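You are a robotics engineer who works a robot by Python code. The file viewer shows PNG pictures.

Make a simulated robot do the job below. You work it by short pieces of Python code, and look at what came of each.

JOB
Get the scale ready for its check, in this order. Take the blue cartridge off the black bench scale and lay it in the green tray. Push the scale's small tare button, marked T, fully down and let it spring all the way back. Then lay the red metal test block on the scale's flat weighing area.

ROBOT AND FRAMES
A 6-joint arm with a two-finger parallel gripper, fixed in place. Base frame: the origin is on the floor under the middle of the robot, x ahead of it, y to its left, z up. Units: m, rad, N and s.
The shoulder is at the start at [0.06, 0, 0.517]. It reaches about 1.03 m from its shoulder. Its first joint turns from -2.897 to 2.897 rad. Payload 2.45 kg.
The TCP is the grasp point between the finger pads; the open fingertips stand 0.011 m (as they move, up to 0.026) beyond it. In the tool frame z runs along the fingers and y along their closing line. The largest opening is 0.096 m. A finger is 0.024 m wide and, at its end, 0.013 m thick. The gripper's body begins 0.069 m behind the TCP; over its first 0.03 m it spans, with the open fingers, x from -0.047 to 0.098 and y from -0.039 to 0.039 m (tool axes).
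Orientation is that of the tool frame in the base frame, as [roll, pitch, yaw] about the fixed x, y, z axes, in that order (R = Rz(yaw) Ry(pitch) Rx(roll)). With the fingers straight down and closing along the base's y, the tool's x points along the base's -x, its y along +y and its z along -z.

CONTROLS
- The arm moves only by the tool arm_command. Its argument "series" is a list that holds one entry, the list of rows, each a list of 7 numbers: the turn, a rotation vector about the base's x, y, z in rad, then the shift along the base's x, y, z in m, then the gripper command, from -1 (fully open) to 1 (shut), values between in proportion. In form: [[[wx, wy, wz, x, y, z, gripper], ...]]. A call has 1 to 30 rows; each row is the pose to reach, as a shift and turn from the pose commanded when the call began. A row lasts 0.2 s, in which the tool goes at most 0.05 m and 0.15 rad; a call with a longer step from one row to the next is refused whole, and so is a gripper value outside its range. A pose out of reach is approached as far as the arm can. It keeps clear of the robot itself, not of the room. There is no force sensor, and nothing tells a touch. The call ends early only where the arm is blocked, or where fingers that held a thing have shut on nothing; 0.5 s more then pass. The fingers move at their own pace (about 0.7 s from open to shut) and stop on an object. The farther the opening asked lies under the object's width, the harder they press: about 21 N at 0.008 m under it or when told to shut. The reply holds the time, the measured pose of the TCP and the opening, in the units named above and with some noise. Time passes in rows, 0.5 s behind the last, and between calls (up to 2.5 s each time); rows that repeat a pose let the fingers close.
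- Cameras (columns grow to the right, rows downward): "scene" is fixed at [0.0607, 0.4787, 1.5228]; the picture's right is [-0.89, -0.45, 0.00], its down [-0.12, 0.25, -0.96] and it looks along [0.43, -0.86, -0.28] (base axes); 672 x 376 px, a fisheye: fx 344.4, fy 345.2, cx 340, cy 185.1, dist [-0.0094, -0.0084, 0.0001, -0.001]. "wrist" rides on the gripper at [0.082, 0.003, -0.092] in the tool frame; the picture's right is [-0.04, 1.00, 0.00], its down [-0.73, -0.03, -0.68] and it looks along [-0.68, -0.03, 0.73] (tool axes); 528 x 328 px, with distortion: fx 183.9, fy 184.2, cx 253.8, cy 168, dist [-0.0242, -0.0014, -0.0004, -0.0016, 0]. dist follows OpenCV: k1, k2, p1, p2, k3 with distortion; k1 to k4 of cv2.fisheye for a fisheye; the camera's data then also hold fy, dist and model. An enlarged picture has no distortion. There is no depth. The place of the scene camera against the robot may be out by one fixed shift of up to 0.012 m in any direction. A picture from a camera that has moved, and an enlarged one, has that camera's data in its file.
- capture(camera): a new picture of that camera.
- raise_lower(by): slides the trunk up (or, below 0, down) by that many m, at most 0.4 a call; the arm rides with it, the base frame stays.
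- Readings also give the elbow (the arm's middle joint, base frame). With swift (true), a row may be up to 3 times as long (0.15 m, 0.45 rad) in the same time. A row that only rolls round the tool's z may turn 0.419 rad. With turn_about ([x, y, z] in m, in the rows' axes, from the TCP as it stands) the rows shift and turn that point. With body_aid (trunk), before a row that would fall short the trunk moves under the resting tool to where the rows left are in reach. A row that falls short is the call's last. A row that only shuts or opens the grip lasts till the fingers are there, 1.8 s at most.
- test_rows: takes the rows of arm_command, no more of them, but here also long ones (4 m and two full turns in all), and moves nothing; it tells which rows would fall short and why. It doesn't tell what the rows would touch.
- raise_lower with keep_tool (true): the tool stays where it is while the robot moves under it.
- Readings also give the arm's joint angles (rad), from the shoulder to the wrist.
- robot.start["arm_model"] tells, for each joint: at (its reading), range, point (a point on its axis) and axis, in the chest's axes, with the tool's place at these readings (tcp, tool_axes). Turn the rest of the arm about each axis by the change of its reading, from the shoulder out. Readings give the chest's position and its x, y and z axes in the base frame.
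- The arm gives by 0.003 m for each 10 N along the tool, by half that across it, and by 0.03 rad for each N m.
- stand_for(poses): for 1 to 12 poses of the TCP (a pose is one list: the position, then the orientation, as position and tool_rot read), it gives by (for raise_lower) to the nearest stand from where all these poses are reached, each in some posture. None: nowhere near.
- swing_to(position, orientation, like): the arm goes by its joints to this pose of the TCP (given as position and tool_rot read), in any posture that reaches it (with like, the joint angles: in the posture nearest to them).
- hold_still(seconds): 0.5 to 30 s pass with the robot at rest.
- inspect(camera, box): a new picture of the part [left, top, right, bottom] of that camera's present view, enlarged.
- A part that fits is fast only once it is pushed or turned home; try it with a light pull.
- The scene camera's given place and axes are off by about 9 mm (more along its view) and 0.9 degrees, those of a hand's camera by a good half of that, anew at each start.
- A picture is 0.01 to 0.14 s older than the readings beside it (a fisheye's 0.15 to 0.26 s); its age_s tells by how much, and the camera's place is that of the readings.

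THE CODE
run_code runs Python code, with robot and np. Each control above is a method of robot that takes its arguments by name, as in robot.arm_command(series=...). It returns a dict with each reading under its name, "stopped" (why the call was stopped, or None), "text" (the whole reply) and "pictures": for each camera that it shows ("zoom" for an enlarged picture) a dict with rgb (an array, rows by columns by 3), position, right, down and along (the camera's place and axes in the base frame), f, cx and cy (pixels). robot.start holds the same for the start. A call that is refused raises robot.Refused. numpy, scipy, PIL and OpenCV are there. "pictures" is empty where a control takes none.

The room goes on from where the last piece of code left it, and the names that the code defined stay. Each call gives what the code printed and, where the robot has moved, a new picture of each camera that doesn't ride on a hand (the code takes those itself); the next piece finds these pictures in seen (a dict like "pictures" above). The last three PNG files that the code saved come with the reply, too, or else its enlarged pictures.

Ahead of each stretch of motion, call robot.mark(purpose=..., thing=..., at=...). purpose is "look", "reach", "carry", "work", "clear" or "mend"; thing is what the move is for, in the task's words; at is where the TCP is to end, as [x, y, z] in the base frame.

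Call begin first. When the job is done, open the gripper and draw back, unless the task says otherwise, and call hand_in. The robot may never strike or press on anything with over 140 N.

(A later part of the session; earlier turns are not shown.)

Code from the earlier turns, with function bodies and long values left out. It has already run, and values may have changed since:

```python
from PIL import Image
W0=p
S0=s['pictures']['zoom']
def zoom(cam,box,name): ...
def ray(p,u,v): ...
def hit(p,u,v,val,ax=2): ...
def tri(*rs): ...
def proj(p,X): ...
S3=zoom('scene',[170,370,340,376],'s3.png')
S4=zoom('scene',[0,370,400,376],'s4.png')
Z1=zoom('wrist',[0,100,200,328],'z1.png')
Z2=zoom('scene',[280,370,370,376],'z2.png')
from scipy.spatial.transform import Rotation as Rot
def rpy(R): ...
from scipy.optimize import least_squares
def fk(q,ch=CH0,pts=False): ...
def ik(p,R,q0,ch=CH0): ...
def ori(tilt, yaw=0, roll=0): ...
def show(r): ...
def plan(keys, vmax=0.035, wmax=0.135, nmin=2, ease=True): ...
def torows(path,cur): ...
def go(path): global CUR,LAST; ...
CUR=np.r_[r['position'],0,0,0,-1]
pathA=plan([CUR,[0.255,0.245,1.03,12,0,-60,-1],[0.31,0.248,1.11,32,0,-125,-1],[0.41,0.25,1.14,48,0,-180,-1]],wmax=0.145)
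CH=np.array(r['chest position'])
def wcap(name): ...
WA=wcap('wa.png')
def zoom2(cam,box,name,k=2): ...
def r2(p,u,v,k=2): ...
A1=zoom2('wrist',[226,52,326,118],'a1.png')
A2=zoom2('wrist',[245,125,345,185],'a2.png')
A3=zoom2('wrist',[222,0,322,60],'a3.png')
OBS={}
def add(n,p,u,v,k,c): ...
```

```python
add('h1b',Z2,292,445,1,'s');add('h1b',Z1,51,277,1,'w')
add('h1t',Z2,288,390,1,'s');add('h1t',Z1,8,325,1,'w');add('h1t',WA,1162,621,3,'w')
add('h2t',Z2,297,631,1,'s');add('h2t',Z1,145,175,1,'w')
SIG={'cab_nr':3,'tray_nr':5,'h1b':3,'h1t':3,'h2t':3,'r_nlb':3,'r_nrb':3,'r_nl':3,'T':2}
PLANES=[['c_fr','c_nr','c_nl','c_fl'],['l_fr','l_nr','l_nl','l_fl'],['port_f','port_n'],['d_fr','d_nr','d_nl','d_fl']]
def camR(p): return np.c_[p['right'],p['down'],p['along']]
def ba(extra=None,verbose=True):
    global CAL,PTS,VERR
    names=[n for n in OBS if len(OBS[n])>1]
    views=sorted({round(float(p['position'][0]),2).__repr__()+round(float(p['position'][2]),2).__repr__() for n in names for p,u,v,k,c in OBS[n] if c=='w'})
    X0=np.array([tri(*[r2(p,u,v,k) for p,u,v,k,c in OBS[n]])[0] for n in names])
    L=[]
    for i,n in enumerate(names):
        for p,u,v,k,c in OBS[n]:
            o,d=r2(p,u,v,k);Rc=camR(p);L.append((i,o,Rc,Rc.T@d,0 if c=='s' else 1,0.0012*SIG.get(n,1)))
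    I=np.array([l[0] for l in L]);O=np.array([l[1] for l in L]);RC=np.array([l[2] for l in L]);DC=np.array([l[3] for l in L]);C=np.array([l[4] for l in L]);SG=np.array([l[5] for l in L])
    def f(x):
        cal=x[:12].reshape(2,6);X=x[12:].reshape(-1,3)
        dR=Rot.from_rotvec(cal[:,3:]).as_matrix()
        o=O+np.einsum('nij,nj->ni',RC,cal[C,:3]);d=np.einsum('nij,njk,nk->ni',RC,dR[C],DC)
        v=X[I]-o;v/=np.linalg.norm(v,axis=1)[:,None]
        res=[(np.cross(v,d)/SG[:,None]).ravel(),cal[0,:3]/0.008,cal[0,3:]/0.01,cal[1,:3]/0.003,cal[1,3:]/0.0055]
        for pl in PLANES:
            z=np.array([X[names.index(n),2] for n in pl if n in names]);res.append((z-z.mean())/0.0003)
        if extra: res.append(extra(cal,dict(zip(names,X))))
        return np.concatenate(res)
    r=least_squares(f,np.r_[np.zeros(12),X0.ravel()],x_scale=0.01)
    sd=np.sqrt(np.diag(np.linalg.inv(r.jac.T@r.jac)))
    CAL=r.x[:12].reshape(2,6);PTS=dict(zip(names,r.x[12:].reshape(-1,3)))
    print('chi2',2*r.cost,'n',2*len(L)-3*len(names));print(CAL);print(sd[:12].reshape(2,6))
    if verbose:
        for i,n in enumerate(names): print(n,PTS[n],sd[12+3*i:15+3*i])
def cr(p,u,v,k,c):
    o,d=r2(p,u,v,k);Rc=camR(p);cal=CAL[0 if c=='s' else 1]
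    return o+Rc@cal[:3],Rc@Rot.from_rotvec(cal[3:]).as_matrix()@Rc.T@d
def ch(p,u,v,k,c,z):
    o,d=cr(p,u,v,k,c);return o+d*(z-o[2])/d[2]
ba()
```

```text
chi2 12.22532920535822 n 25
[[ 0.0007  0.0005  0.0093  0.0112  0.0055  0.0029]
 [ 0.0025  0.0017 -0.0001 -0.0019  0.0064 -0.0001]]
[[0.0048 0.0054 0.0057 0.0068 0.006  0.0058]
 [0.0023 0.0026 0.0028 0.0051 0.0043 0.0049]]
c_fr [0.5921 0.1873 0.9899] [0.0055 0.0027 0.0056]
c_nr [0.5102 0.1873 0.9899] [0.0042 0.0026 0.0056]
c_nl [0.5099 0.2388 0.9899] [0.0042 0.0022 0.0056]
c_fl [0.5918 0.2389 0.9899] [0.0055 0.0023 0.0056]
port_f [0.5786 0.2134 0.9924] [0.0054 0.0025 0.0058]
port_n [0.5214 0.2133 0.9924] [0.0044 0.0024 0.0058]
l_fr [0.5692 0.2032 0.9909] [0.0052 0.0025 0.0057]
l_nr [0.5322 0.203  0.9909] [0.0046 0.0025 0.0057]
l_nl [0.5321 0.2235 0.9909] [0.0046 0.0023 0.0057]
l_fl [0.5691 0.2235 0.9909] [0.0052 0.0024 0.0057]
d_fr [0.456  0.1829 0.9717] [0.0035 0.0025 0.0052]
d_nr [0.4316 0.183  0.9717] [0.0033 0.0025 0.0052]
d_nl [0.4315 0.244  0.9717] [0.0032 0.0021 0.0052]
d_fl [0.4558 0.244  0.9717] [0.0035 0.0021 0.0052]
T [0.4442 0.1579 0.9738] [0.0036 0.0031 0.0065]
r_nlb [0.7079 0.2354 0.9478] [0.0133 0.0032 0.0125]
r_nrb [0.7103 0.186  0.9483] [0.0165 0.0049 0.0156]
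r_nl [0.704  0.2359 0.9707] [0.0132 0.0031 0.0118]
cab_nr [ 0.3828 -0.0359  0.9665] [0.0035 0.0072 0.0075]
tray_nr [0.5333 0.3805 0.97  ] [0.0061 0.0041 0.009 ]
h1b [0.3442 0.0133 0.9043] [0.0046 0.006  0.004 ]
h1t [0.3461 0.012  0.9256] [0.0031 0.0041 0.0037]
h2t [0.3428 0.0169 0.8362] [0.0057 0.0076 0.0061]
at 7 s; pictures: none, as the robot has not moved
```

```python
print([ch(S4,*q,1,'s',0.975) for q in ((264,283),(357,365),(52,668),(7,447))])
print([ch(WA,*q,3,'w',0.975) for q in ((531,315),(160,340))])
print([ch(S2,*q,1,'s',0.975) for q in ((329,212),(483,284),(331,404),(172,322))])
for n,p,yaw in (('red',[0.73,0.213,0.98],4),('red+',[0.71,0.213,1.02],4),('T',[0.44,0.16,1.0],0),('T+',[0.44,0.16,1.04],0),
   ('tray',[0.60,0.47,0.985],4),('tray+',[0.59,0.45,1.03],4),('tray',[0.60,0.47,0.985],20),('tray+',[0.59,0.45,1.03],20),('tray',[0.60,0.47,0.985],35)):
    for tilt in range(0,80,2):
        q,e=ik(np.array(p),ori(tilt,yaw,-180),[-0.5,0.2,0,0.8,0,1.7,-2.6],CH)
        if e<1e-4: print(n,yaw,tilt,q);break
```

```text
[array([0.8237, 0.401 , 0.975 ]), array([0.5272, 0.3843, 0.975 ]), array([0.5188, 0.5925, 0.975 ]), array([0.8129, 0.61  , 0.975 ])]
[array([0.5274, 0.3751, 0.975 ]), array([0.5229, 0.5897, 0.975 ])]
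[array([0.7795, 0.1947, 0.975 ]), array([0.7   , 0.1894, 0.975 ]), array([0.696 , 0.2381, 0.975 ]), array([0.7759, 0.2437, 0.975 ])]
red 4 34 [-0.3588  0.6768  0.      0.2835 -0.1603  1.6069 -2.9058]
red+ 4 38 [-0.3779  0.6284  0.      0.2715 -0.188   1.6012 -2.9017]
T 0 2 [-0.4072  0.0827  0.      1.0514 -0.0151  1.9755 -2.7405]
T+ 0 8 [-0.4311  0.0966  0.      0.9146 -0.0642  2.0026 -2.741 ]
tray 4 44 [-0.8721  0.6976  0.      0.3071 -0.5232  1.5492 -2.4895]
tray+ 4 50 [-0.883   0.5795  0.      0.4417 -0.5946  1.4575 -2.4685]
tray 20 40 [-0.8045  0.616   0.      0.4308 -0.2888  1.4541 -2.7481]
tray+ 20 44 [-0.8016  0.5771  0.      0.3896 -0.3105  1.4651 -2.7713]
tray 35 46 [-0.7471  0.4281  0.      0.8034 -0.1092  1.1143 -2.9984]
at 7 s; pictures: none, as the robot has not moved
```

```python
robot.mark(purpose='reach',thing='blue cartridge',at=[0.54,0.2135,1.0])
def g(w): return 1-2*w/0.0957
r=go(plan([CUR,[0.512,0.2135,1.04,44,0,-180,g(0.078)]],vmax=0.03))
WB=wcap('wb.png')
SB=zoom('scene',[130,372,280,376],'sb.png')
```

```text
{'stopped': None, 'time': 8.7, 'position': [0.5121, 0.213, 1.0407], 'tool_rot': [-3.136, -0.769, -0.003], 'finger_gap': 0.079, 'joint angles': [-0.618, -0.047, 0.0, 1.264, -0.428, 1.283, -2.539], 'trunk travel left (down, up)': [-0.147, 0.003]}
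err [ 0.0001 -0.0005  0.0007] [ 0.004  -0.0011  0.0009]
[0.5074 0.2111 1.162 ] [ 0.0218  0.0298 -0.9993] [-0.0276 -0.9991 -0.0304]
sb.png 3.16 times; it has an f, cx and cy of its own (672, 672, 3) 1090.0 886.1 -399.4
at 9 s; pictures: scene, wb.png, sb.png
```

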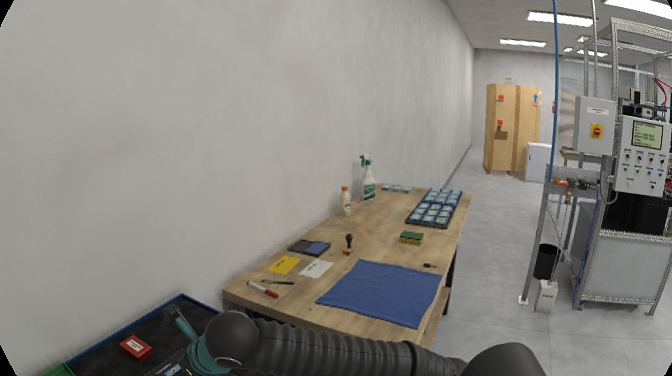

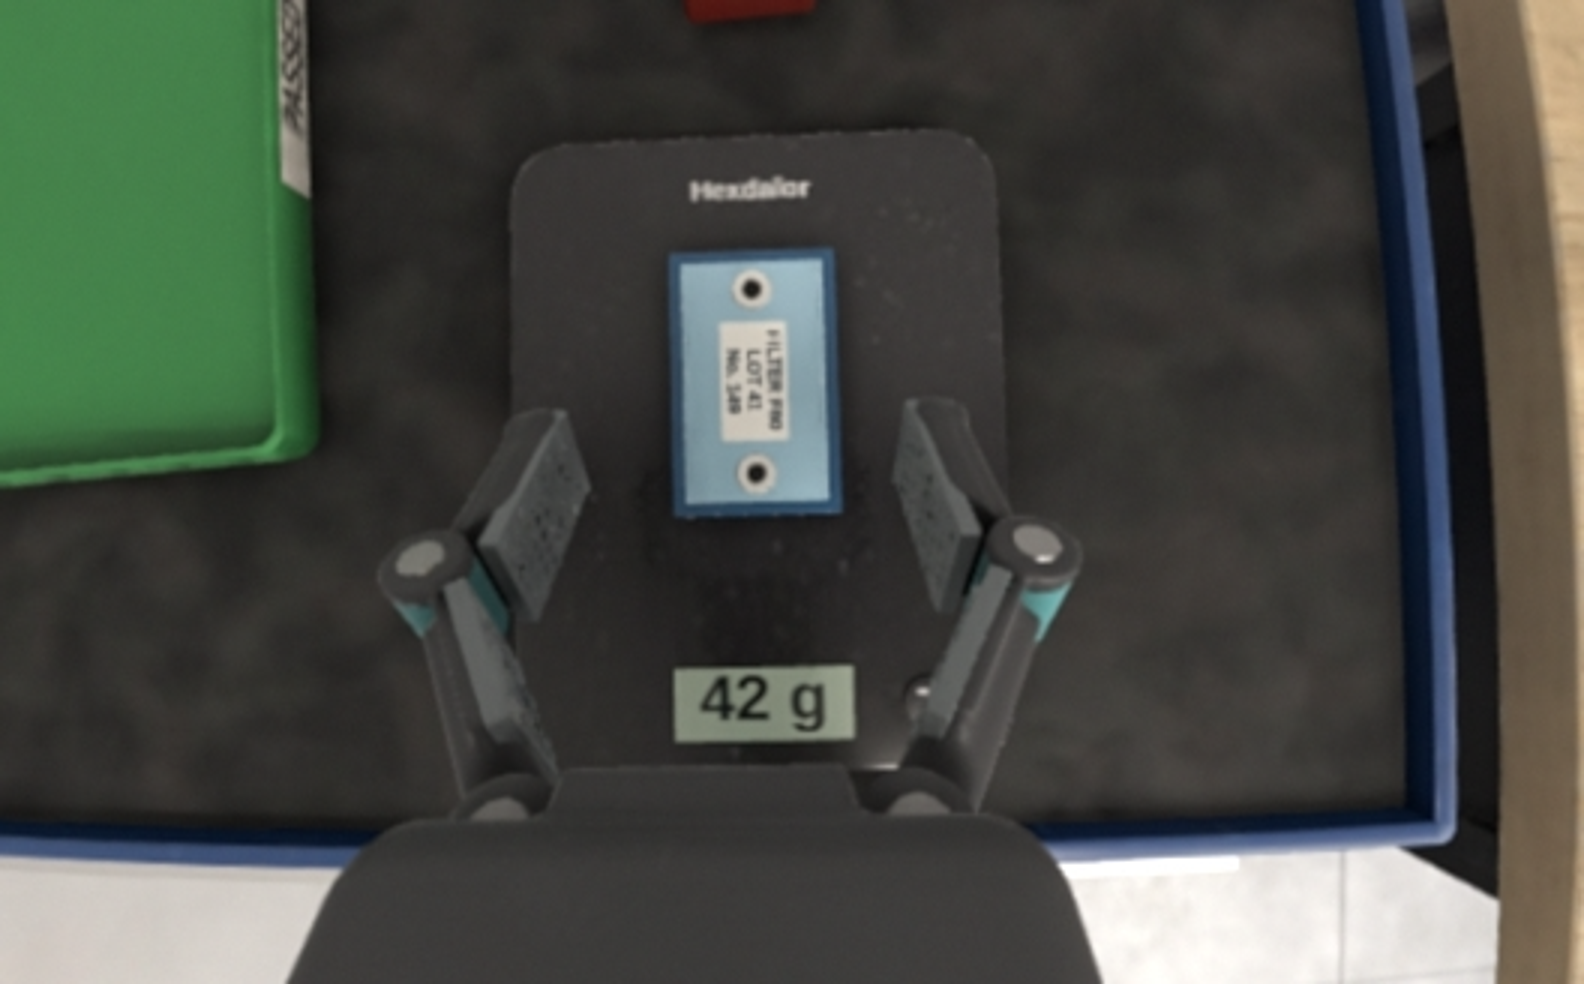

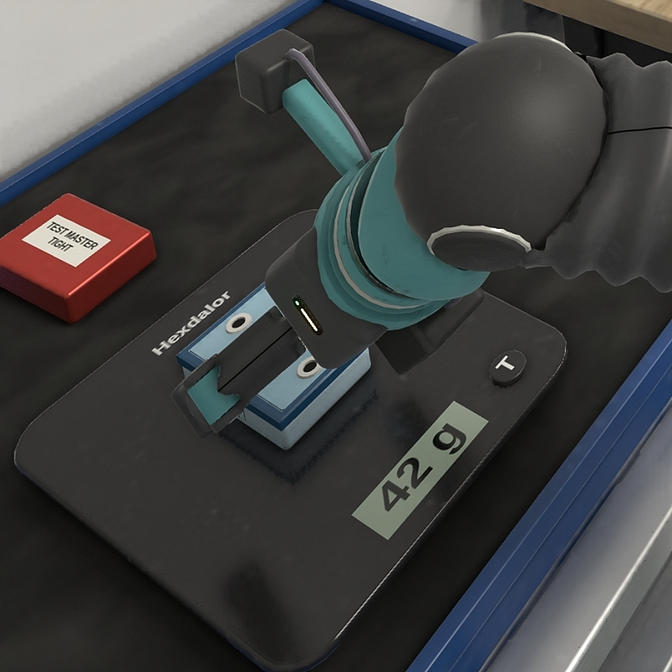

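```python
B1=zoom2('wrist',[168,76,332,178],'b1.png')
B2=zoom2('wrist',[215,200,325,268],'b2.png')
B3=zoom2('wrist',[190,0,320,80],'b3.png')
```

```text
b1.png 3.19 times;  (328, 528, 3)
b2.png 4.74 times;  (328, 528, 3)
b3.png 3.92 times;  (328, 528, 3)
at 9 s; pictures: b1.png, b2.png, b3.png
```

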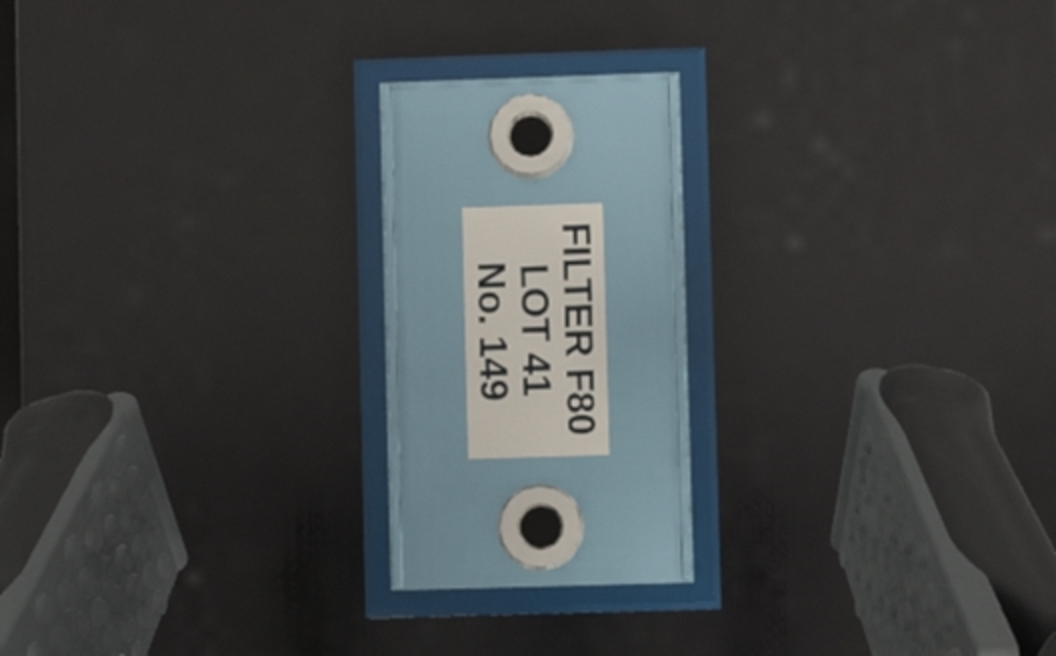

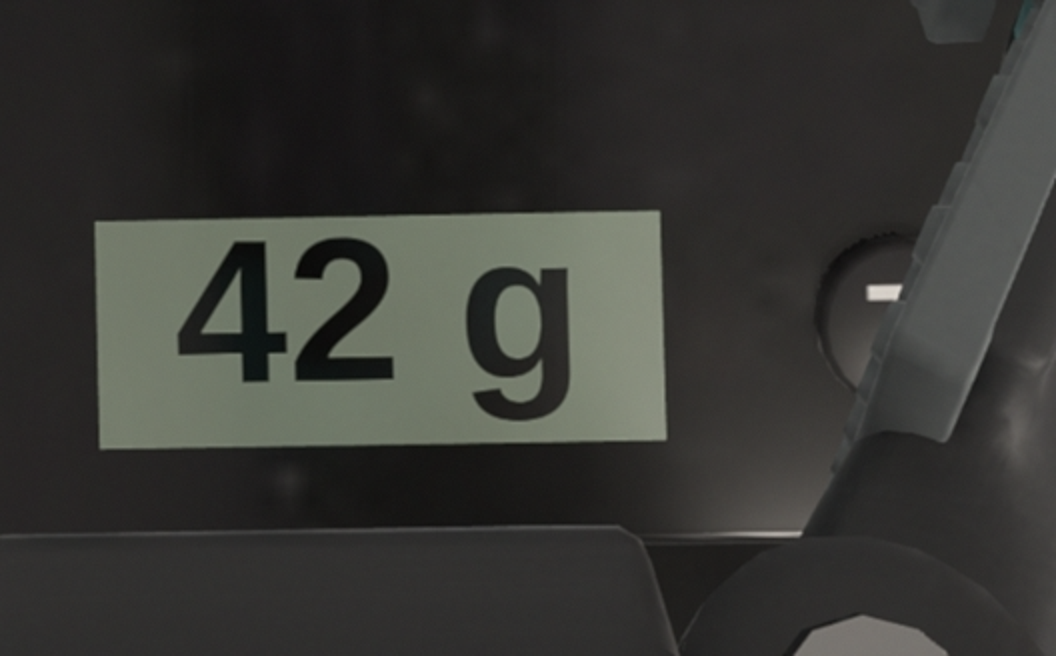

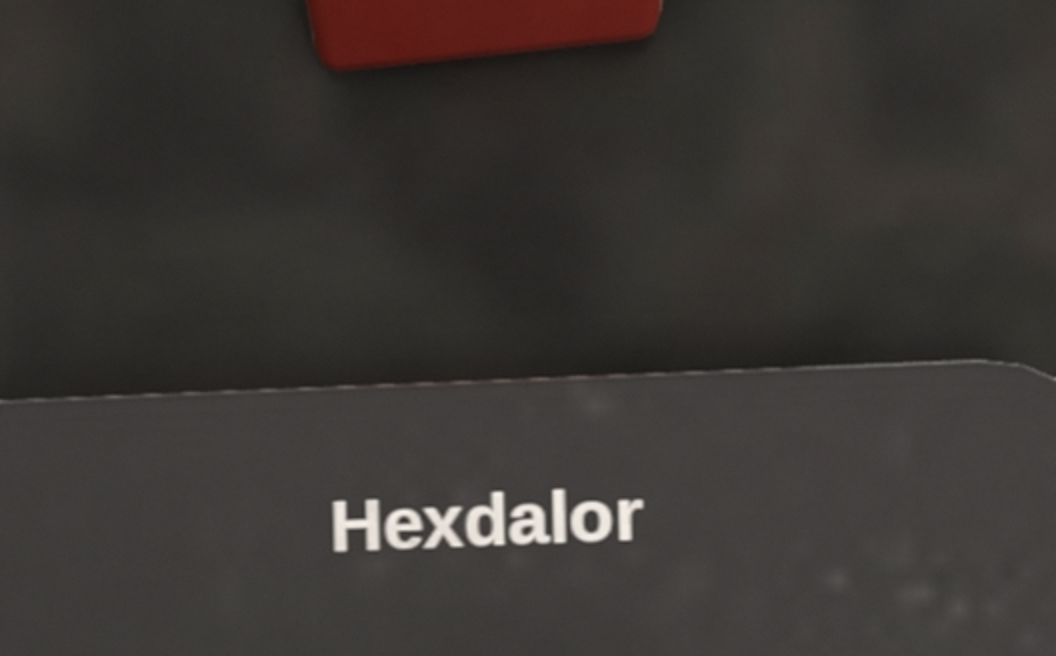

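```python
for n,a_ in (('c_fr',(705,47)),('c_nr',(721,609)),('c_nl',(366,618)),('c_fl',(354,60)),('port_f',(531,134)),('port_n',(541,527)),
  ('l_fr',(603,203)),('l_nr',(609,454)),('l_nl',(469,458)),('l_fl',(462,208))): add(n,B1,*a_,2,'w')
for n,a_ in (('d_fr',(660,211)),('d_nr',(667,439)),('d_nl',(100,449)),('d_fl',(95,222))): add(n,B2,*a_,2,'w')
add('r_nlb',B3,330,71,2,'w');add('r_nrb',B3,655,36,2,'w')
add('cab_nr',WB,1455,841,3,'w');add('tray_nr',WB,312,450,3,'w')
add('H',A3,406,557,2,'w');add('H',B3,333,551,2,'w');add('H',S1,217,458,1,'s')
add('rr',A3,661,513,2,'w');add('rr',B3,643,499,2,'w')
add('Tl',A2,684,260,2,'w');add('Tl',B2,867,285,2,'w')
PLANES[3]+=['H','rr']
ba()
def tool_of(r): return np.array(r['position']),Rot.from_euler('xyz',r['tool_rot']).as_matrix()
def tray_(p,u,v,k,r):
    P,R=tool_of(r);o,d=cr(p,u,v,k,'w');return R.T@(o-P),R.T@d
RB=LAST
for a,b in (((135,396),(860,373)),((188,561),(832,541))):
    o1,d1=tray_(B1,*a,2,RB);o2,d2=tray_(B1,*b,2,RB)
    # same x,z ; separation = gap
    s_=least_squares(lambda t:(o2+t[1]*d2)-(o1+t[0]*d1)-[0,0.079,0],[.1,.1]);print(o1+s_.x[0]*d1,o2+s_.x[1]*d2)
```

```text
chi2 26.958940958708805 n 66
[[-0.0019  0.0017  0.0113  0.0102  0.012   0.0051]
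 [ 0.0016  0.0029 -0.0015 -0.0079  0.0066  0.0027]]
[[0.0039 0.0051 0.0039 0.0065 0.0048 0.0049]
 [0.0021 0.0023 0.0027 0.002  0.0029 0.0033]]
c_fr [0.5835 0.1893 0.9975] [0.0022 0.0021 0.0026]
c_nr [0.5037 0.1896 0.9975] [0.0021 0.002  0.0026]
c_nl [0.5039 0.2399 0.9975] [0.0021 0.002  0.0026]
c_fl [0.5837 0.2394 0.9974] [0.0021 0.002  0.0026]
port_f [0.5718 0.2144 0.9981] [0.0022 0.002  0.0027]
port_n [0.516  0.2146 0.9982] [0.0021 0.002  0.0027]
l_fr [0.5619 0.2045 0.9975] [0.0021 0.002  0.0026]
l_nr [0.5261 0.2047 0.9975] [0.0021 0.002  0.0026]
l_nl [0.5261 0.2246 0.9975] [0.0021 0.002  0.0026]
l_fl [0.5619 0.2245 0.9975] [0.0021 0.002  0.0026]
d_fr [0.4517 0.1849 0.9774] [0.0021 0.002  0.0025]
d_nr [0.4277 0.185  0.9774] [0.0021 0.002  0.0025]
d_nl [0.4278 0.2451 0.9775] [0.0021 0.0019 0.0025]
d_fl [0.4518 0.245  0.9774] [0.0021 0.002  0.0025]
T [0.4401 0.16   0.9791] [0.0024 0.0025 0.0049]
r_nlb [0.6948 0.2359 0.9566] [0.0061 0.0023 0.0066]
r_nrb [0.6938 0.1888 0.9604] [0.0087 0.0026 0.0093]
r_nl [0.6921 0.2364 0.9788] [0.0104 0.0027 0.0099]
cab_nr [ 0.3788 -0.0317  0.9709] [0.0025 0.0035 0.0036]
tray_nr [0.5324 0.3804 0.9674] [0.0027 0.0032 0.0044]
h1b [0.3415 0.0154 0.9073] [0.0041 0.0055 0.0031]
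h1t [0.3427 0.0144 0.9285] [0.0024 0.0034 0.0028]
h2t [0.3401 0.0196 0.8403] [0.0052 0.007  0.005 ]
H [0.6117 0.2347 0.9773] [0.0021 0.0021 0.0025]
rr [0.6169 0.194  0.9774] [0.0021 0.0021 0.0025]
Tl [0.4443 0.1641 0.9803] [0.0021 0.002  0.0026]
[ 0.0092 -0.0444  0.015 ] [0.009  0.0346 0.0148]
[-0.0147 -0.0445  0.0146] [-0.0148  0.0345  0.0145]
at 9 s; pictures: none, as the robot has not moved
```

```python
RA={'position':[0.4117, 0.2496, 1.1395],'tool_rot':[3.132, -0.836, 0.007]}
for p,rr in ((WA,RA),(A2,RA),(WB,RB),(B1,RB),(W0,robot.start)):
    P,R=tool_of(rr);print(R.T@(p['position']-P),(R.T@camR(p)).T.ravel())
P,R=tool_of(robot.start);CT=R.T@(W0['position']-P);CRT=R.T@camR(W0)
def trayc(p,u,v,k,cal):
    o,d=r2(p,u,v,k);return CT+CRT@cal[:3],CRT@Rot.from_rotvec(cal[3:]).as_matrix()@camR(p).T@d
def fpt(p,u,v,k,y,cal):
    o,d=trayc(p,u,v,k,cal);return o+d*(y-o[1])/d[1]
def extra(cal,X):
    c=cal[1]
    a=fpt(B1,135,396,2,-0.0395,c);b=fpt(B1,860,373,2,0.0395,c);e=fpt(B1,188,561,2,-0.0395,c);f=fpt(B1,832,541,2,0.0395,c)
    o1=fpt(A2,750,163,2,0.04785,c);o2=fpt(A2,687,443,2,0.04785,c)
    extra.v=(a,b,e,f,o1,o2)
    return np.r_[(a-b)[[0,2]]/0.001,(e-f)[[0,2]]/0.001,(a+b+e+f)[0]/4/0.001,((o1+o2)[2]/2-0.0105)/0.0012]
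ba(extra);print(np.array(extra.v))
```

```text
[ 0.0806  0.0008 -0.0938] [-0.0402  0.9992  0.0015 -0.7339 -0.0286 -0.6786 -0.6781 -0.0283  0.7345]
[ 0.0806  0.0008 -0.0938] [-0.0402  0.9992  0.0015 -0.7339 -0.0286 -0.6786 -0.6781 -0.0283  0.7345]
[ 0.081   0.0014 -0.0904] [-0.0388  0.9992 -0.0009 -0.7328 -0.0291 -0.6798 -0.6793 -0.0258  0.7334]
[ 0.081   0.0014 -0.0904] [-0.0388  0.9992 -0.0009 -0.7328 -0.0291 -0.6798 -0.6793 -0.0258  0.7334]
[ 0.081   0.0033 -0.0905] [-0.04    0.9992 -0.0005 -0.7334 -0.0298 -0.6792 -0.6786 -0.0268  0.734 ]
chi2 30.316936323685702 n 66
[[-0.0032  0.0003  0.0143  0.0111  0.0122  0.005 ]
 [ 0.0046 -0.0005 -0.0018 -0.0088  0.0066  0.0023]]
[[0.0036 0.0046 0.0033 0.0064 0.0046 0.0045]
 [0.0003 0.001  0.001  0.0017 0.0022 0.0025]]
c_fr [0.5868 0.1862 0.9977] [0.001  0.0003 0.0013]
c_nr [0.507  0.1864 0.9977] [0.0009 0.0002 0.0012]
c_nl [0.5071 0.2367 0.9977] [0.0009 0.0002 0.0012]
c_fl [0.5869 0.2363 0.9976] [0.001  0.0003 0.0013]
port_f [0.575  0.2112 0.9984] [0.001  0.0002 0.0014]
port_n [0.5192 0.2114 0.9984] [0.0009 0.0002 0.0014]
l_fr [0.5651 0.2013 0.9977] [0.001  0.0002 0.0013]
l_nr [0.5293 0.2015 0.9977] [0.0009 0.0002 0.0013]
l_nl [0.5294 0.2214 0.9977] [0.0009 0.0002 0.0013]
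l_fl [0.5651 0.2214 0.9977] [0.0009 0.0002 0.0013]
d_fr [0.4548 0.1817 0.9776] [0.0009 0.0003 0.0011]
d_nr [0.4308 0.1817 0.9776] [0.0009 0.0004 0.0011]
d_nl [0.431  0.2419 0.9776] [0.0009 0.0004 0.0011]
d_fl [0.455  0.2418 0.9776] [0.0009 0.0003 0.0011]
T [0.4433 0.1567 0.9792] [0.0015 0.0016 0.0043]
r_nlb [0.6978 0.2328 0.9568] [0.0058 0.0009 0.0062]
r_nrb [0.6966 0.1857 0.9609] [0.0085 0.0016 0.0089]
r_nl [0.695  0.2333 0.9793] [0.0102 0.0017 0.0096]
cab_nr [ 0.382  -0.0352  0.9711] [0.0016 0.0028 0.0028]
tray_nr [0.5355 0.3774 0.9675] [0.0018 0.0026 0.0038]
h1b [0.346  0.0093 0.904 ] [0.0032 0.0041 0.0018]
h1t [0.346  0.0096 0.9263] [0.0015 0.0019 0.0016]
h2t [0.3461 0.0116 0.8335] [0.0041 0.0052 0.0031]
H [0.6149 0.2315 0.9775] [0.0009 0.0003 0.0011]
rr [0.6201 0.1909 0.9776] [0.001  0.0003 0.0011]
Tl [0.4475 0.1609 0.9805] [0.001  0.0004 0.0013]
[[ 0.0118 -0.0395  0.0171]
 [ 0.0117  0.0395  0.0168]
 [-0.0119 -0.0395  0.0165]
 [-0.0122  0.0395  0.0167]
 [ 0.011   0.0478  0.0104]
 [-0.0126  0.0478  0.0099]]
at 9 s; pictures: none, as the robot has not moved
```

```python
CT=np.array([0.082,0.003,-0.092]);ba(extra,False);print(PTS['c_fr'],PTS['c_nl'],PTS['d_fr'],PTS['Tl'])
robot.mark(purpose='reach',thing='blue cartridge',at=[0.539,0.2114,1.004])
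p=plan([CUR,[0.539,0.2114,1.004,44,0,-180,g(0.070)]],vmax=0.018)
last=p[-1].copy();last[6]=g(0.040)
r=go(np.vstack([p,last]))
WC=wcap('wc.png')
SC=zoom('scene',[150,372,250,376],'sc.png')
```

```text
chi2 31.60600663136747 n 66
[[-0.0036  0.0015  0.0155  0.0106  0.0124  0.0053]
 [ 0.005  -0.0009 -0.0003 -0.0091  0.0062  0.0028]]
[[0.0036 0.0046 0.0033 0.0064 0.0046 0.0045]
 [0.0003 0.001  0.001  0.0017 0.0022 0.0025]]
[0.5871 0.1859 0.9963] [0.5075 0.2364 0.9963] [0.4552 0.1814 0.9763] [0.4478 0.1607 0.9791]
{'stopped': None, 'time': 10.8, 'position': [0.5398, 0.2111, 1.0046], 'tool_rot': [-3.139, -0.765, -0.002], 'finger_gap': 0.0499, 'joint angles': [-0.574, -0.031, 0.0, 1.347, -0.415, 1.18, -2.538], 'trunk travel left (down, up)': [-0.147, 0.003]}
err [ 0.0008 -0.0003  0.0006] [ 0.0019  0.0029 -0.0002]
[0.5336 0.2085 1.1285] [ 0.0186  0.03   -0.9994] [-0.0287 -0.9991 -0.0305]
sc.png 4.75 times; it has an f, cx and cy of its own (672, 672, 3) 1636.7 1162.5 -755.5
at 11 s; pictures: scene, wc.png, sc.png
```

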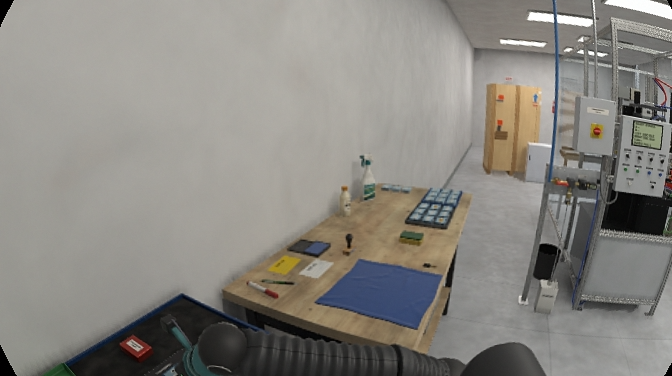

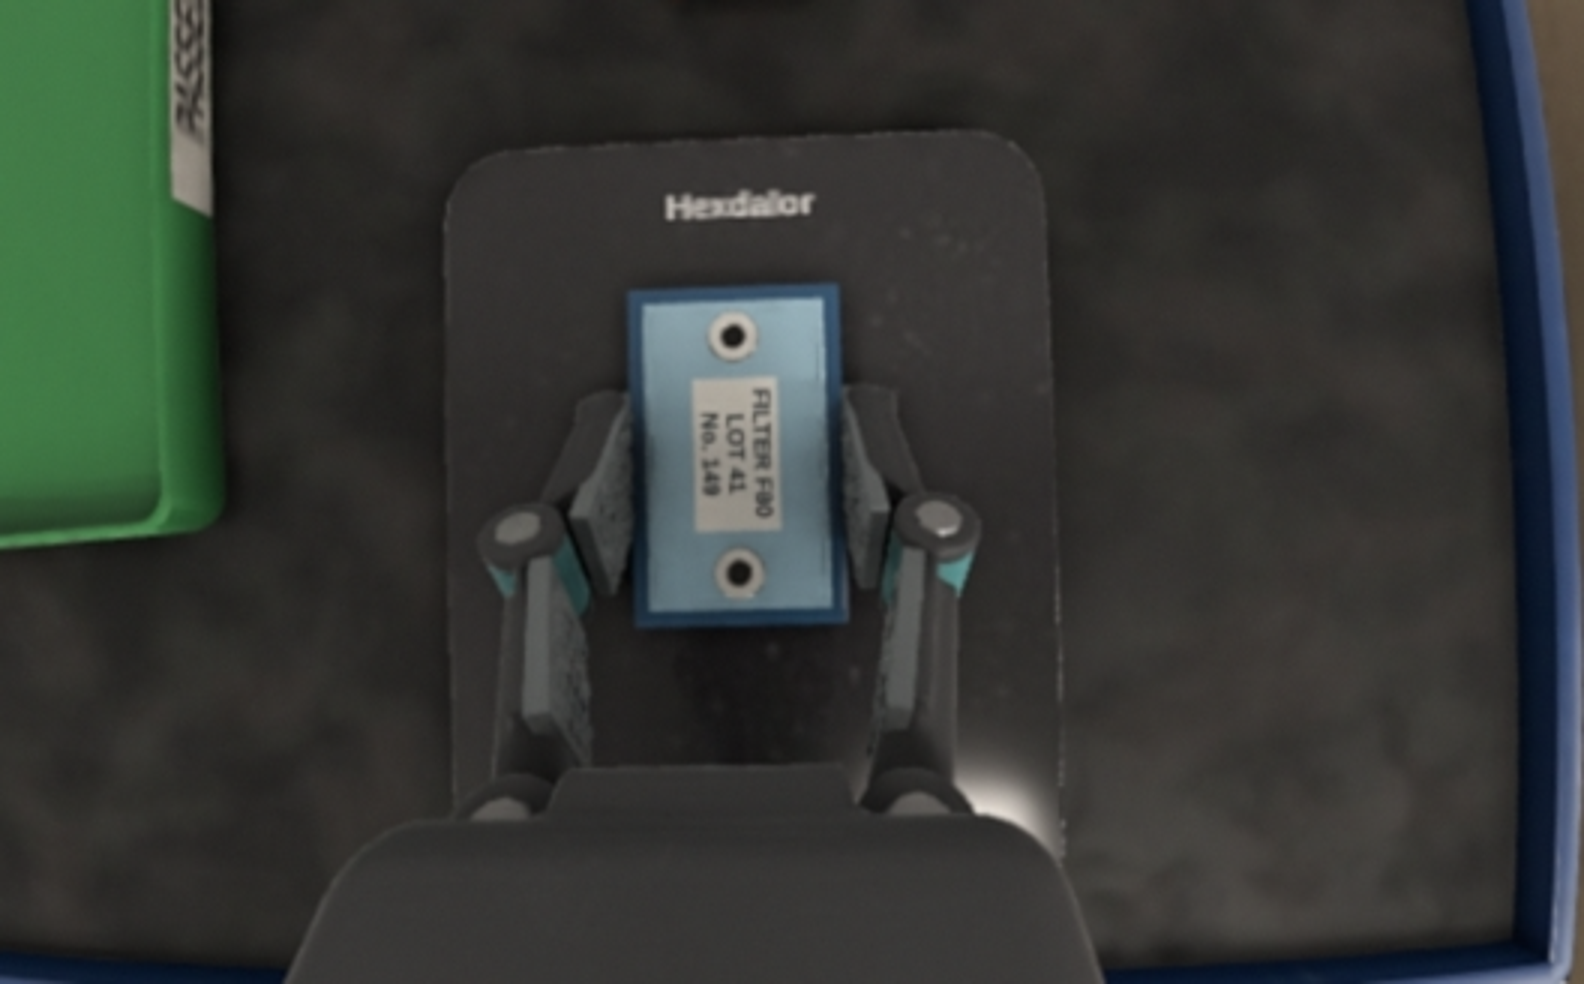

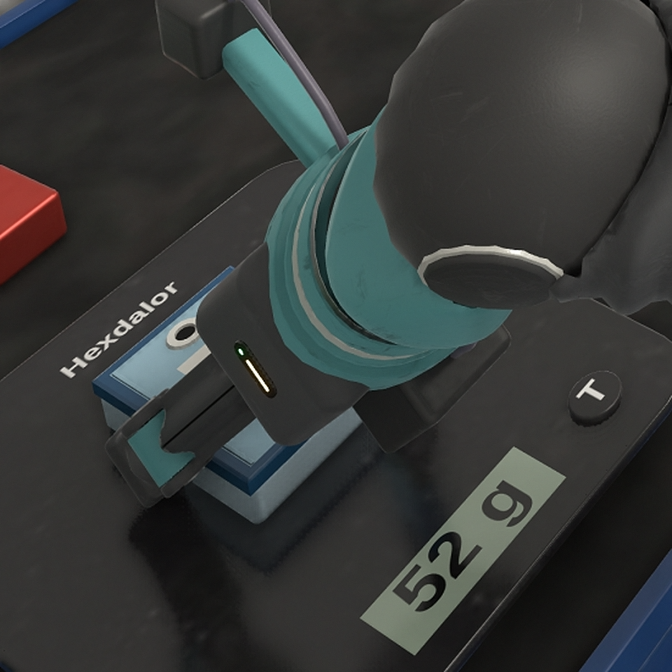

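```python
print('mat',tri(cr(WA,1264,547,3,'w'),cr(WB,1404,808,3,'w'),cr(WC,1513,941,3,'w')))
print('rim',tri(cr(WA,515,304,3,'w'),cr(WB,274,447,3,'w'),cr(WC,156,531,3,'w')))
C1=zoom2('wrist',[0,130,110,200],'c1.png')
C2=zoom2('wrist',[0,20,130,100],'c2.png')
ST=zoom('scene',[0,372,170,376],'st.png')
print('label top',tri(cr(WB,281,180,3,'w'),cr(WC,173,198,3,'w'),cr(WA,518,143,3,'w')))
print('label bottom',tri(cr(WB,310,199,3,'w'),cr(WC,212,218,3,'w'),cr(WA,529,154,3,'w')))
```

```text
mat (array([ 0.3902, -0.0259,  0.9616]), [0.0005, 0.0012, 0.0015])
rim (array([0.5342, 0.3797, 0.9787]), [0.0013, 0.0017, 0.0012])
c1.png 4.33 times;  (328, 528, 3)
c2.png 3.53 times;  (328, 528, 3)
st.png 1.27 times; it has an f, cx and cy of its own (672, 672, 3) 438.8 940.8 -269.1
label top (array([0.6339, 0.3828, 0.9716]), [0.0006, 0.001, 0.0014])
label bottom (array([0.6325, 0.3799, 0.9625]), [0.0006, 0.0006, 0.0005])
at 11 s; pictures: c1.png, c2.png, st.png
```

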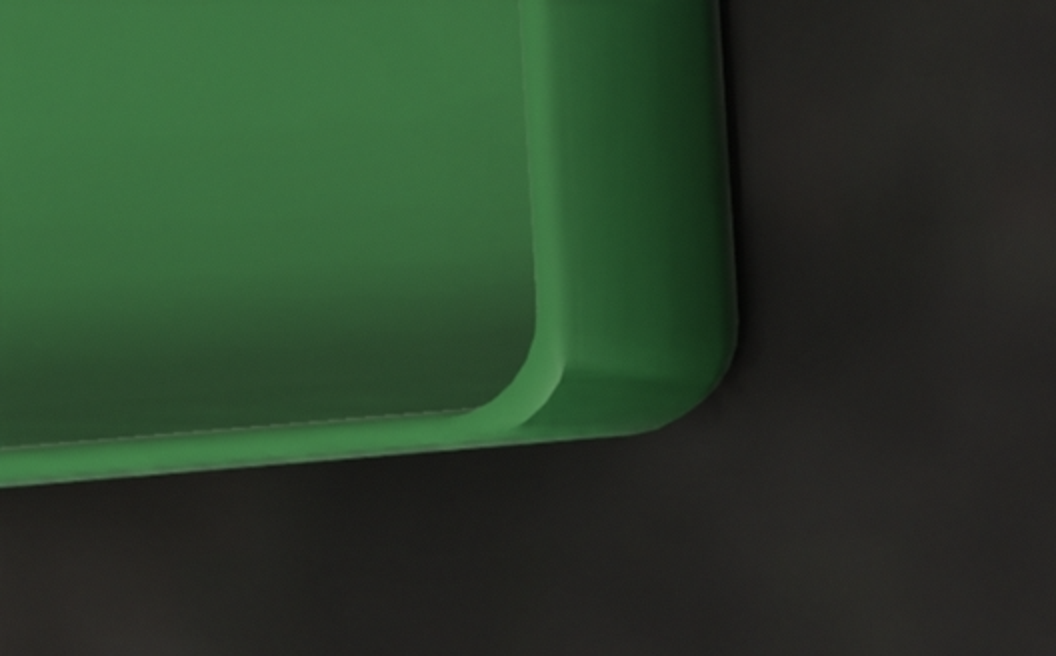

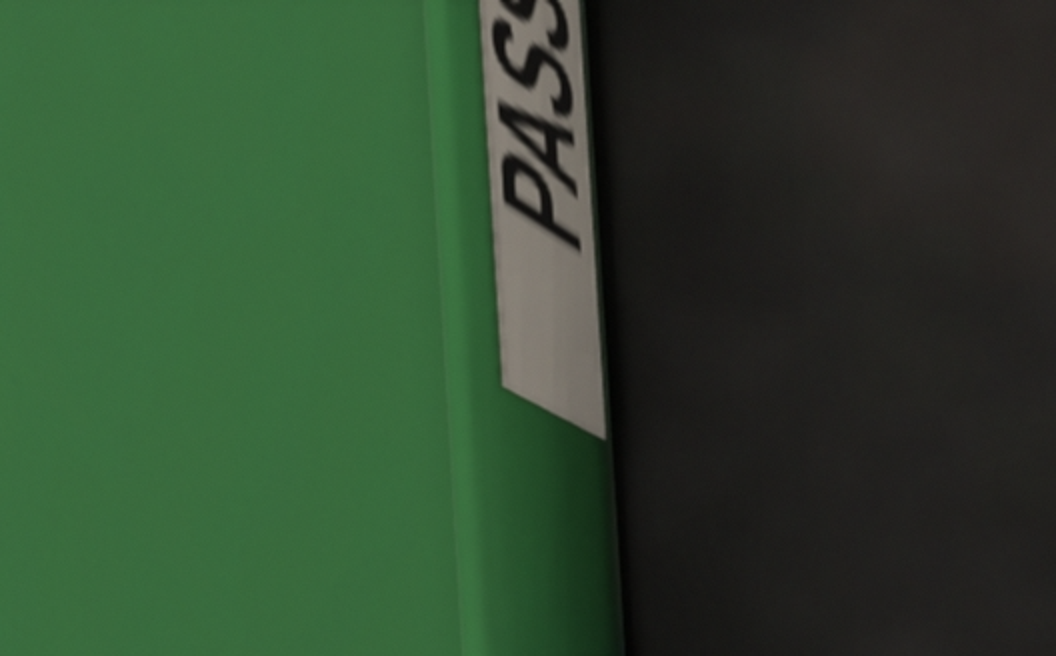

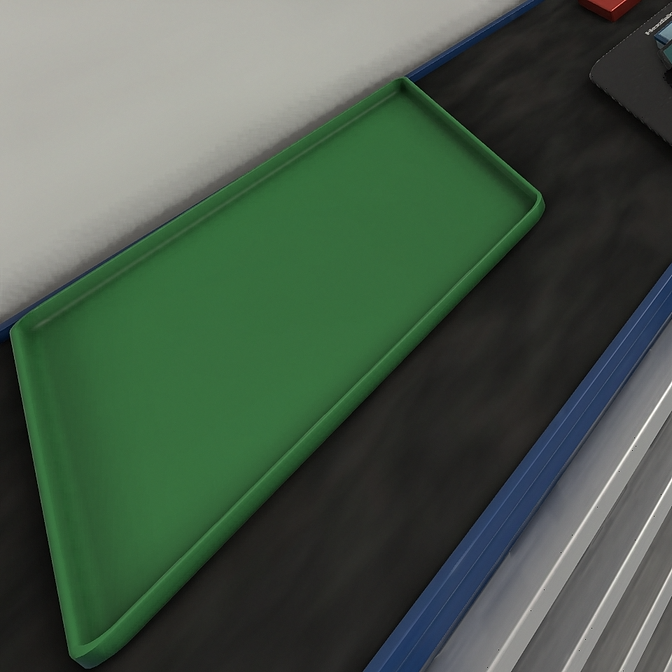

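```python
def chy(p,u,v,k,c,val,ax):
    o,d=cr(p,u,v,k,c);return o+d*(val-o[ax])/d[ax]
t=ch(C1,560,300,2,'w',0.978);print(t,chy(C1,735,300,2,'w',t[1],1))
print([ch(ST,*q,1,'s',0.978) for q in ((403,76),(544,198),(76,662),(8,324))])
G=CUR[6]
pT=plan([CUR,[0.541,0.222,1.030,44,1,-180,G],[0.565,0.33,1.04,45,9,-180,G],[0.595,0.44,1.026,45,16,-180,G],[0.602,0.462,1.003,44,17,-180,G]],vmax=0.035)
pT=np.vstack([pT,[0.602,0.463,0.995,44,17,-180,G],[0.602,0.463,0.990,44,17,-180,G]])
print(robot.test_rows(series=[torows(pT,CUR)])['text'])
q=np.array(LAST['joint angles'])
for k in pT:
    q,e=ik(k[:3],ori(*k[3:6]),q,CH);print(k[:5],q,round(e,4))
```

```text
[0.5465 0.3777 0.978 ] [0.5472 0.3777 0.9612]
[array([0.8247, 0.3934, 0.978 ]), array([0.5341, 0.3782, 0.978 ]), array([0.5252, 0.586 , 0.978 ]), array([0.8193, 0.6014, 0.978 ])]
every row is in reach
[ 0.5398  0.2158  1.02   44.      0.4361] [-0.5838 -0.0116  0.      1.2832 -0.4151  1.2191 -2.5538] 0.0
[ 0.5451  0.242   1.0347 44.1606  2.6317] [-0.6187  0.0447  0.      1.1788 -0.408   1.2596 -2.5767] 0.0
[ 0.5521  0.2742  1.0381 44.5578  5.0479] [-0.6591  0.1018  0.      1.1034 -0.4084  1.2698 -2.5848] 0.0
[ 0.5594  0.3065  1.0396 44.8938  7.3679] [-0.6951  0.1635  0.      1.0226 -0.4066  1.2806 -2.5957] 0.0
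[ 0.5672  0.3388  1.0399 45.      9.6008] [-0.7264  0.2337  0.      0.9275 -0.3998  1.2992 -2.6124] 0.0
[ 0.5755  0.3708  1.0382 45.     11.7733] [-0.7533  0.3119  0.      0.819  -0.3897  1.3233 -2.634 ] 0.0
[ 0.5842  0.4026  1.0344 45.     13.8401] [-0.777   0.3998  0.      0.6938 -0.3785  1.3537 -2.659 ] 0.0
[ 0.5931  0.4338  1.0278 45.     15.6785] [-0.7981  0.5037  0.      0.5394 -0.3678  1.3973 -2.6868] 0.0
[ 0.5995  0.4543  1.0135 44.4932 16.6806] [-0.81    0.5647  0.      0.4716 -0.3599  1.4099 -2.6945] 0.0
[ 0.602  0.462  1.003 44.    17.   ] [-0.8136  0.5743  0.      0.4834 -0.3561  1.3969 -2.6892] 0.0
[ 0.602  0.463  0.995 44.    17.   ] [-0.8148  0.5451  0.      0.5608 -0.3602  1.3521 -2.671 ] 0.0
[ 0.602  0.463  0.99  44.    17.   ] [-0.8148  0.5283  0.      0.6056 -0.3626  1.326  -2.6608] 0.0
at 11 s; pictures: scene
```

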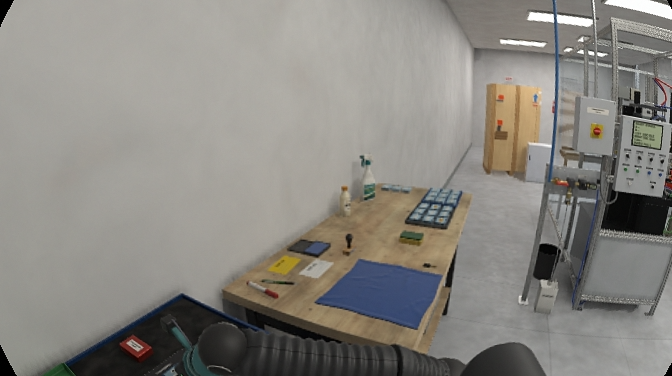

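```python
robot.mark(purpose='carry',thing='blue cartridge',at=[0.602,0.463,0.99])
r=go(pT)
WD=wcap('wd.png')
SD=zoom('scene',[20,372,130,376],'sd.png')
SE=zoom('scene',[170,372,290,376],'se.png')
```

```text
{'stopped': None, 'time': 13.5, 'position': [0.6034, 0.4631, 0.9901], 'tool_rot': [-3.141, -0.772, 0.296], 'finger_gap': 0.0499, 'joint angles': [-0.813, 0.527, 0.0, 0.606, -0.363, 1.323, -2.662], 'trunk travel left (down, up)': [-0.147, 0.003]}
err [0.0014 0.0001 0.0001] [ 0.0016 -0.0038 -0.0003]
[0.5968 0.4585 1.1132] [ 0.0143  0.0335 -0.9993] [ 0.2645 -0.964  -0.0284]
sd.png 2.11 times; it has an f, cx and cy of its own (672, 672, 3) 725.5 1258.0 -298.7
se.png 4.30 times; it has an f, cx and cy of its own (672, 672, 3) 1481.9 914.2 -627.5
at 14 s; pictures: scene, wd.png, sd.png, se.png
```

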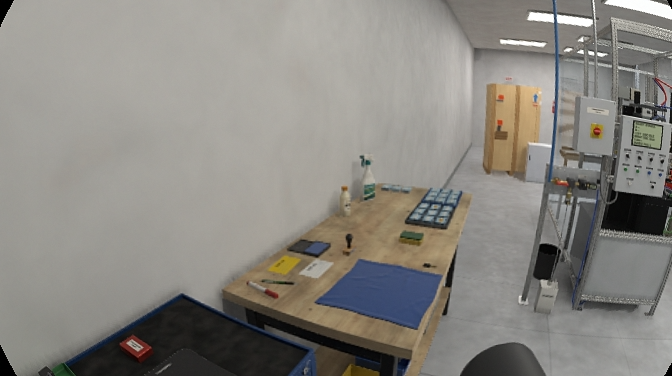

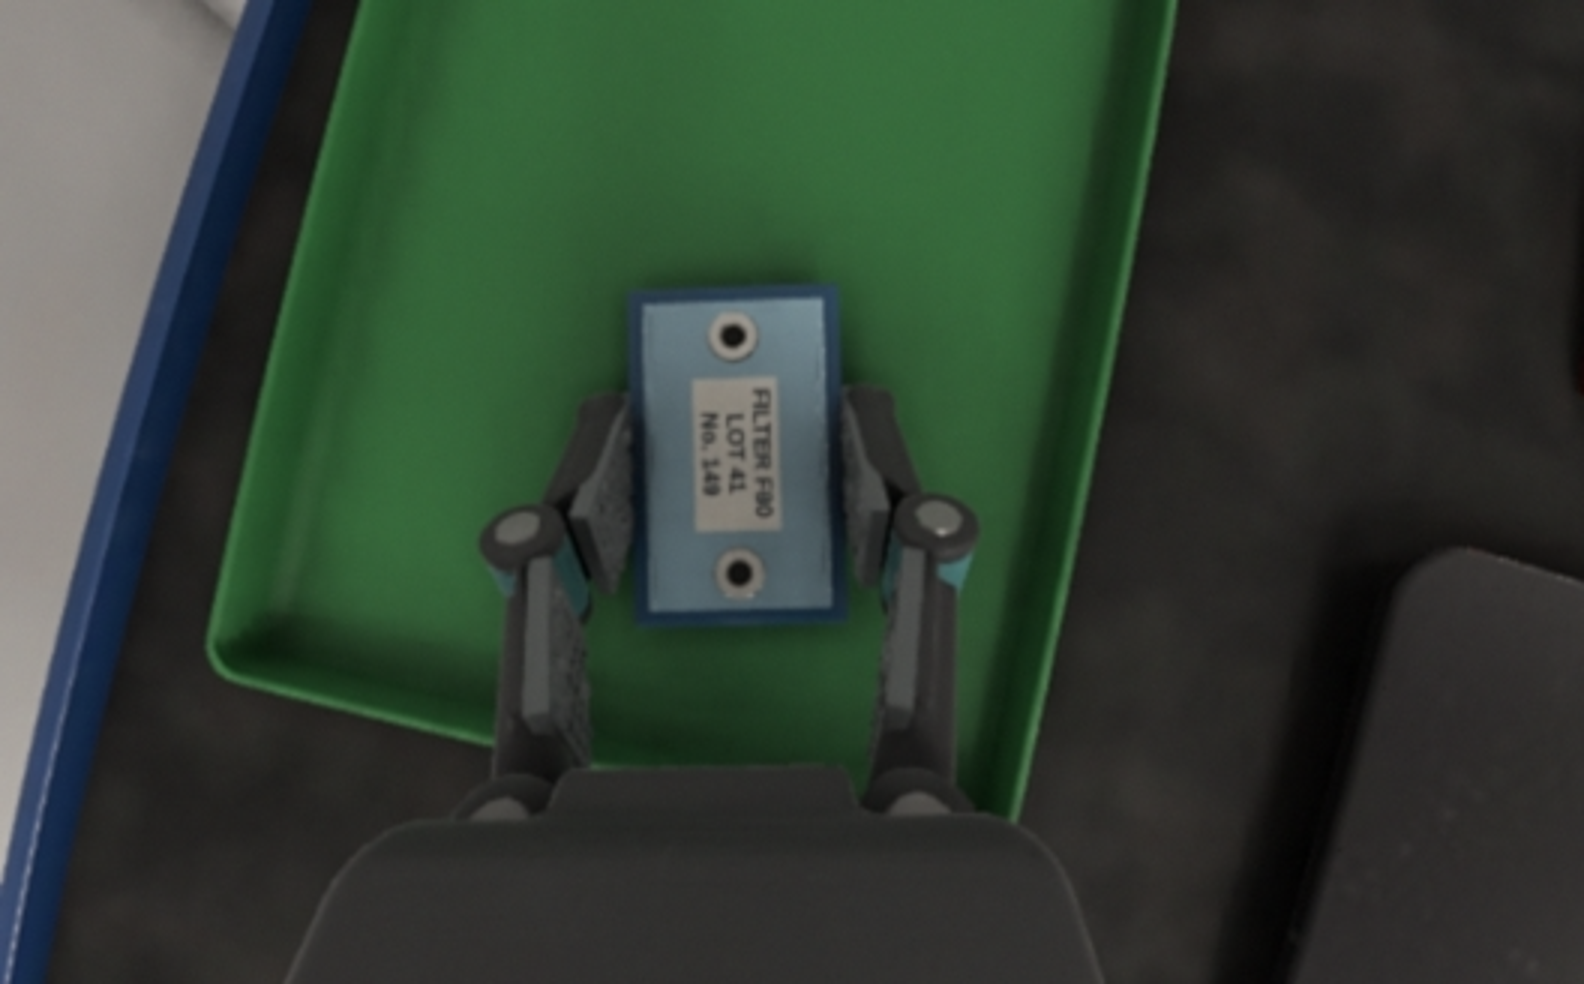

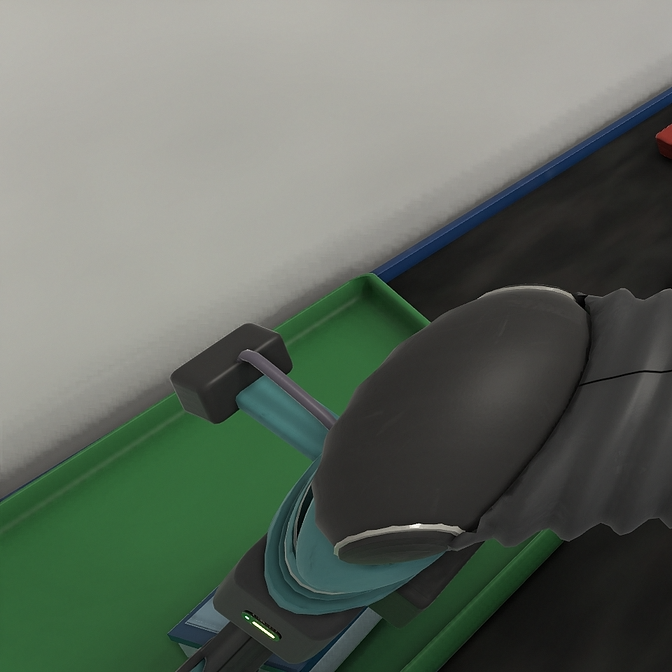

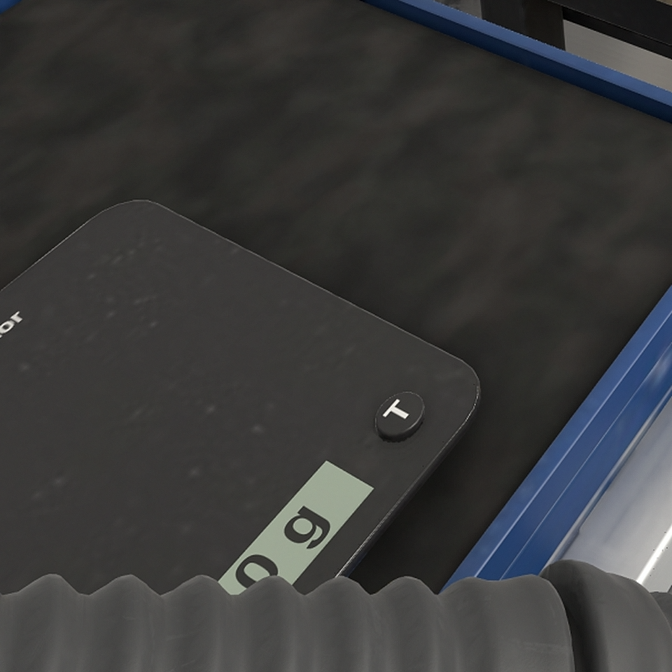

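```python
SF=zoom('scene',[205,374,291,376],'sf.png')
def cproj(p,X,c):
    Rc=camR(p);cal=CAL[0 if c=='s' else 1]
    v=(Rc@Rot.from_rotvec(cal[3:]).as_matrix()).T@(np.array(X)-p['position']-Rc@cal[:3])
    return np.array([p['cx']+p['f']*v[0]/v[2],p['cy']+p['f']*v[1]/v[2]])
def crop(p,X,c,name,h=50,k=8,gain=2.0):
    u,v=np.round(cproj(p,X,c)).astype(int)
    im=Image.fromarray(np.clip(p['rgb']*gain,0,255).astype('uint8')).crop((u-h,v-h,u+h,v+h)).resize((2*h*k,2*h*k),Image.BICUBIC);im.save(name);print(name,u-h,v-h)
crop(SE,[0.4432,0.1565,0.979],'s','btn.png')
for z in (0.955,0.96,0.965):
    print(z,ch(WA,125,330,3,'w',z),ch(WA,150,130,3,'w',z),ch(WD,130,600,3,'w',z),ch(WD,240,200,3,'w',z))
for z in (0.974,0.978,0.982): print(z,ch(WD,1020,800,3,'w',z),ch(C1,548,300,2,'w',z))
```

```text
sf.png 6.31 times; it has an f, cx and cy of its own (672, 672, 3) 2173.6 1020.4 -1054.8
btn.png 349 361
0.955 [0.5406 0.6343 0.955 ] [0.6724 0.6307 0.955 ] [0.5219 0.6359 0.955 ] [0.6481 0.6356 0.955 ]
0.96 [0.5383 0.6279 0.96  ] [0.6679 0.6245 0.96  ] [0.5243 0.6301 0.96  ] [0.6465 0.6299 0.96  ]
0.965 [0.5359 0.6216 0.965 ] [0.6634 0.6182 0.965 ] [0.5268 0.6244 0.965 ] [0.645  0.6241 0.965 ]
0.974 [0.5453 0.3752 0.974 ] [0.5469 0.3836 0.974 ]
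0.978 [0.5469 0.3774 0.978 ] [0.5466 0.3789 0.978 ]
0.982 [0.5484 0.3797 0.982 ] [0.5462 0.3743 0.982 ]
at 14 s; pictures: sf.png, btn.png
```

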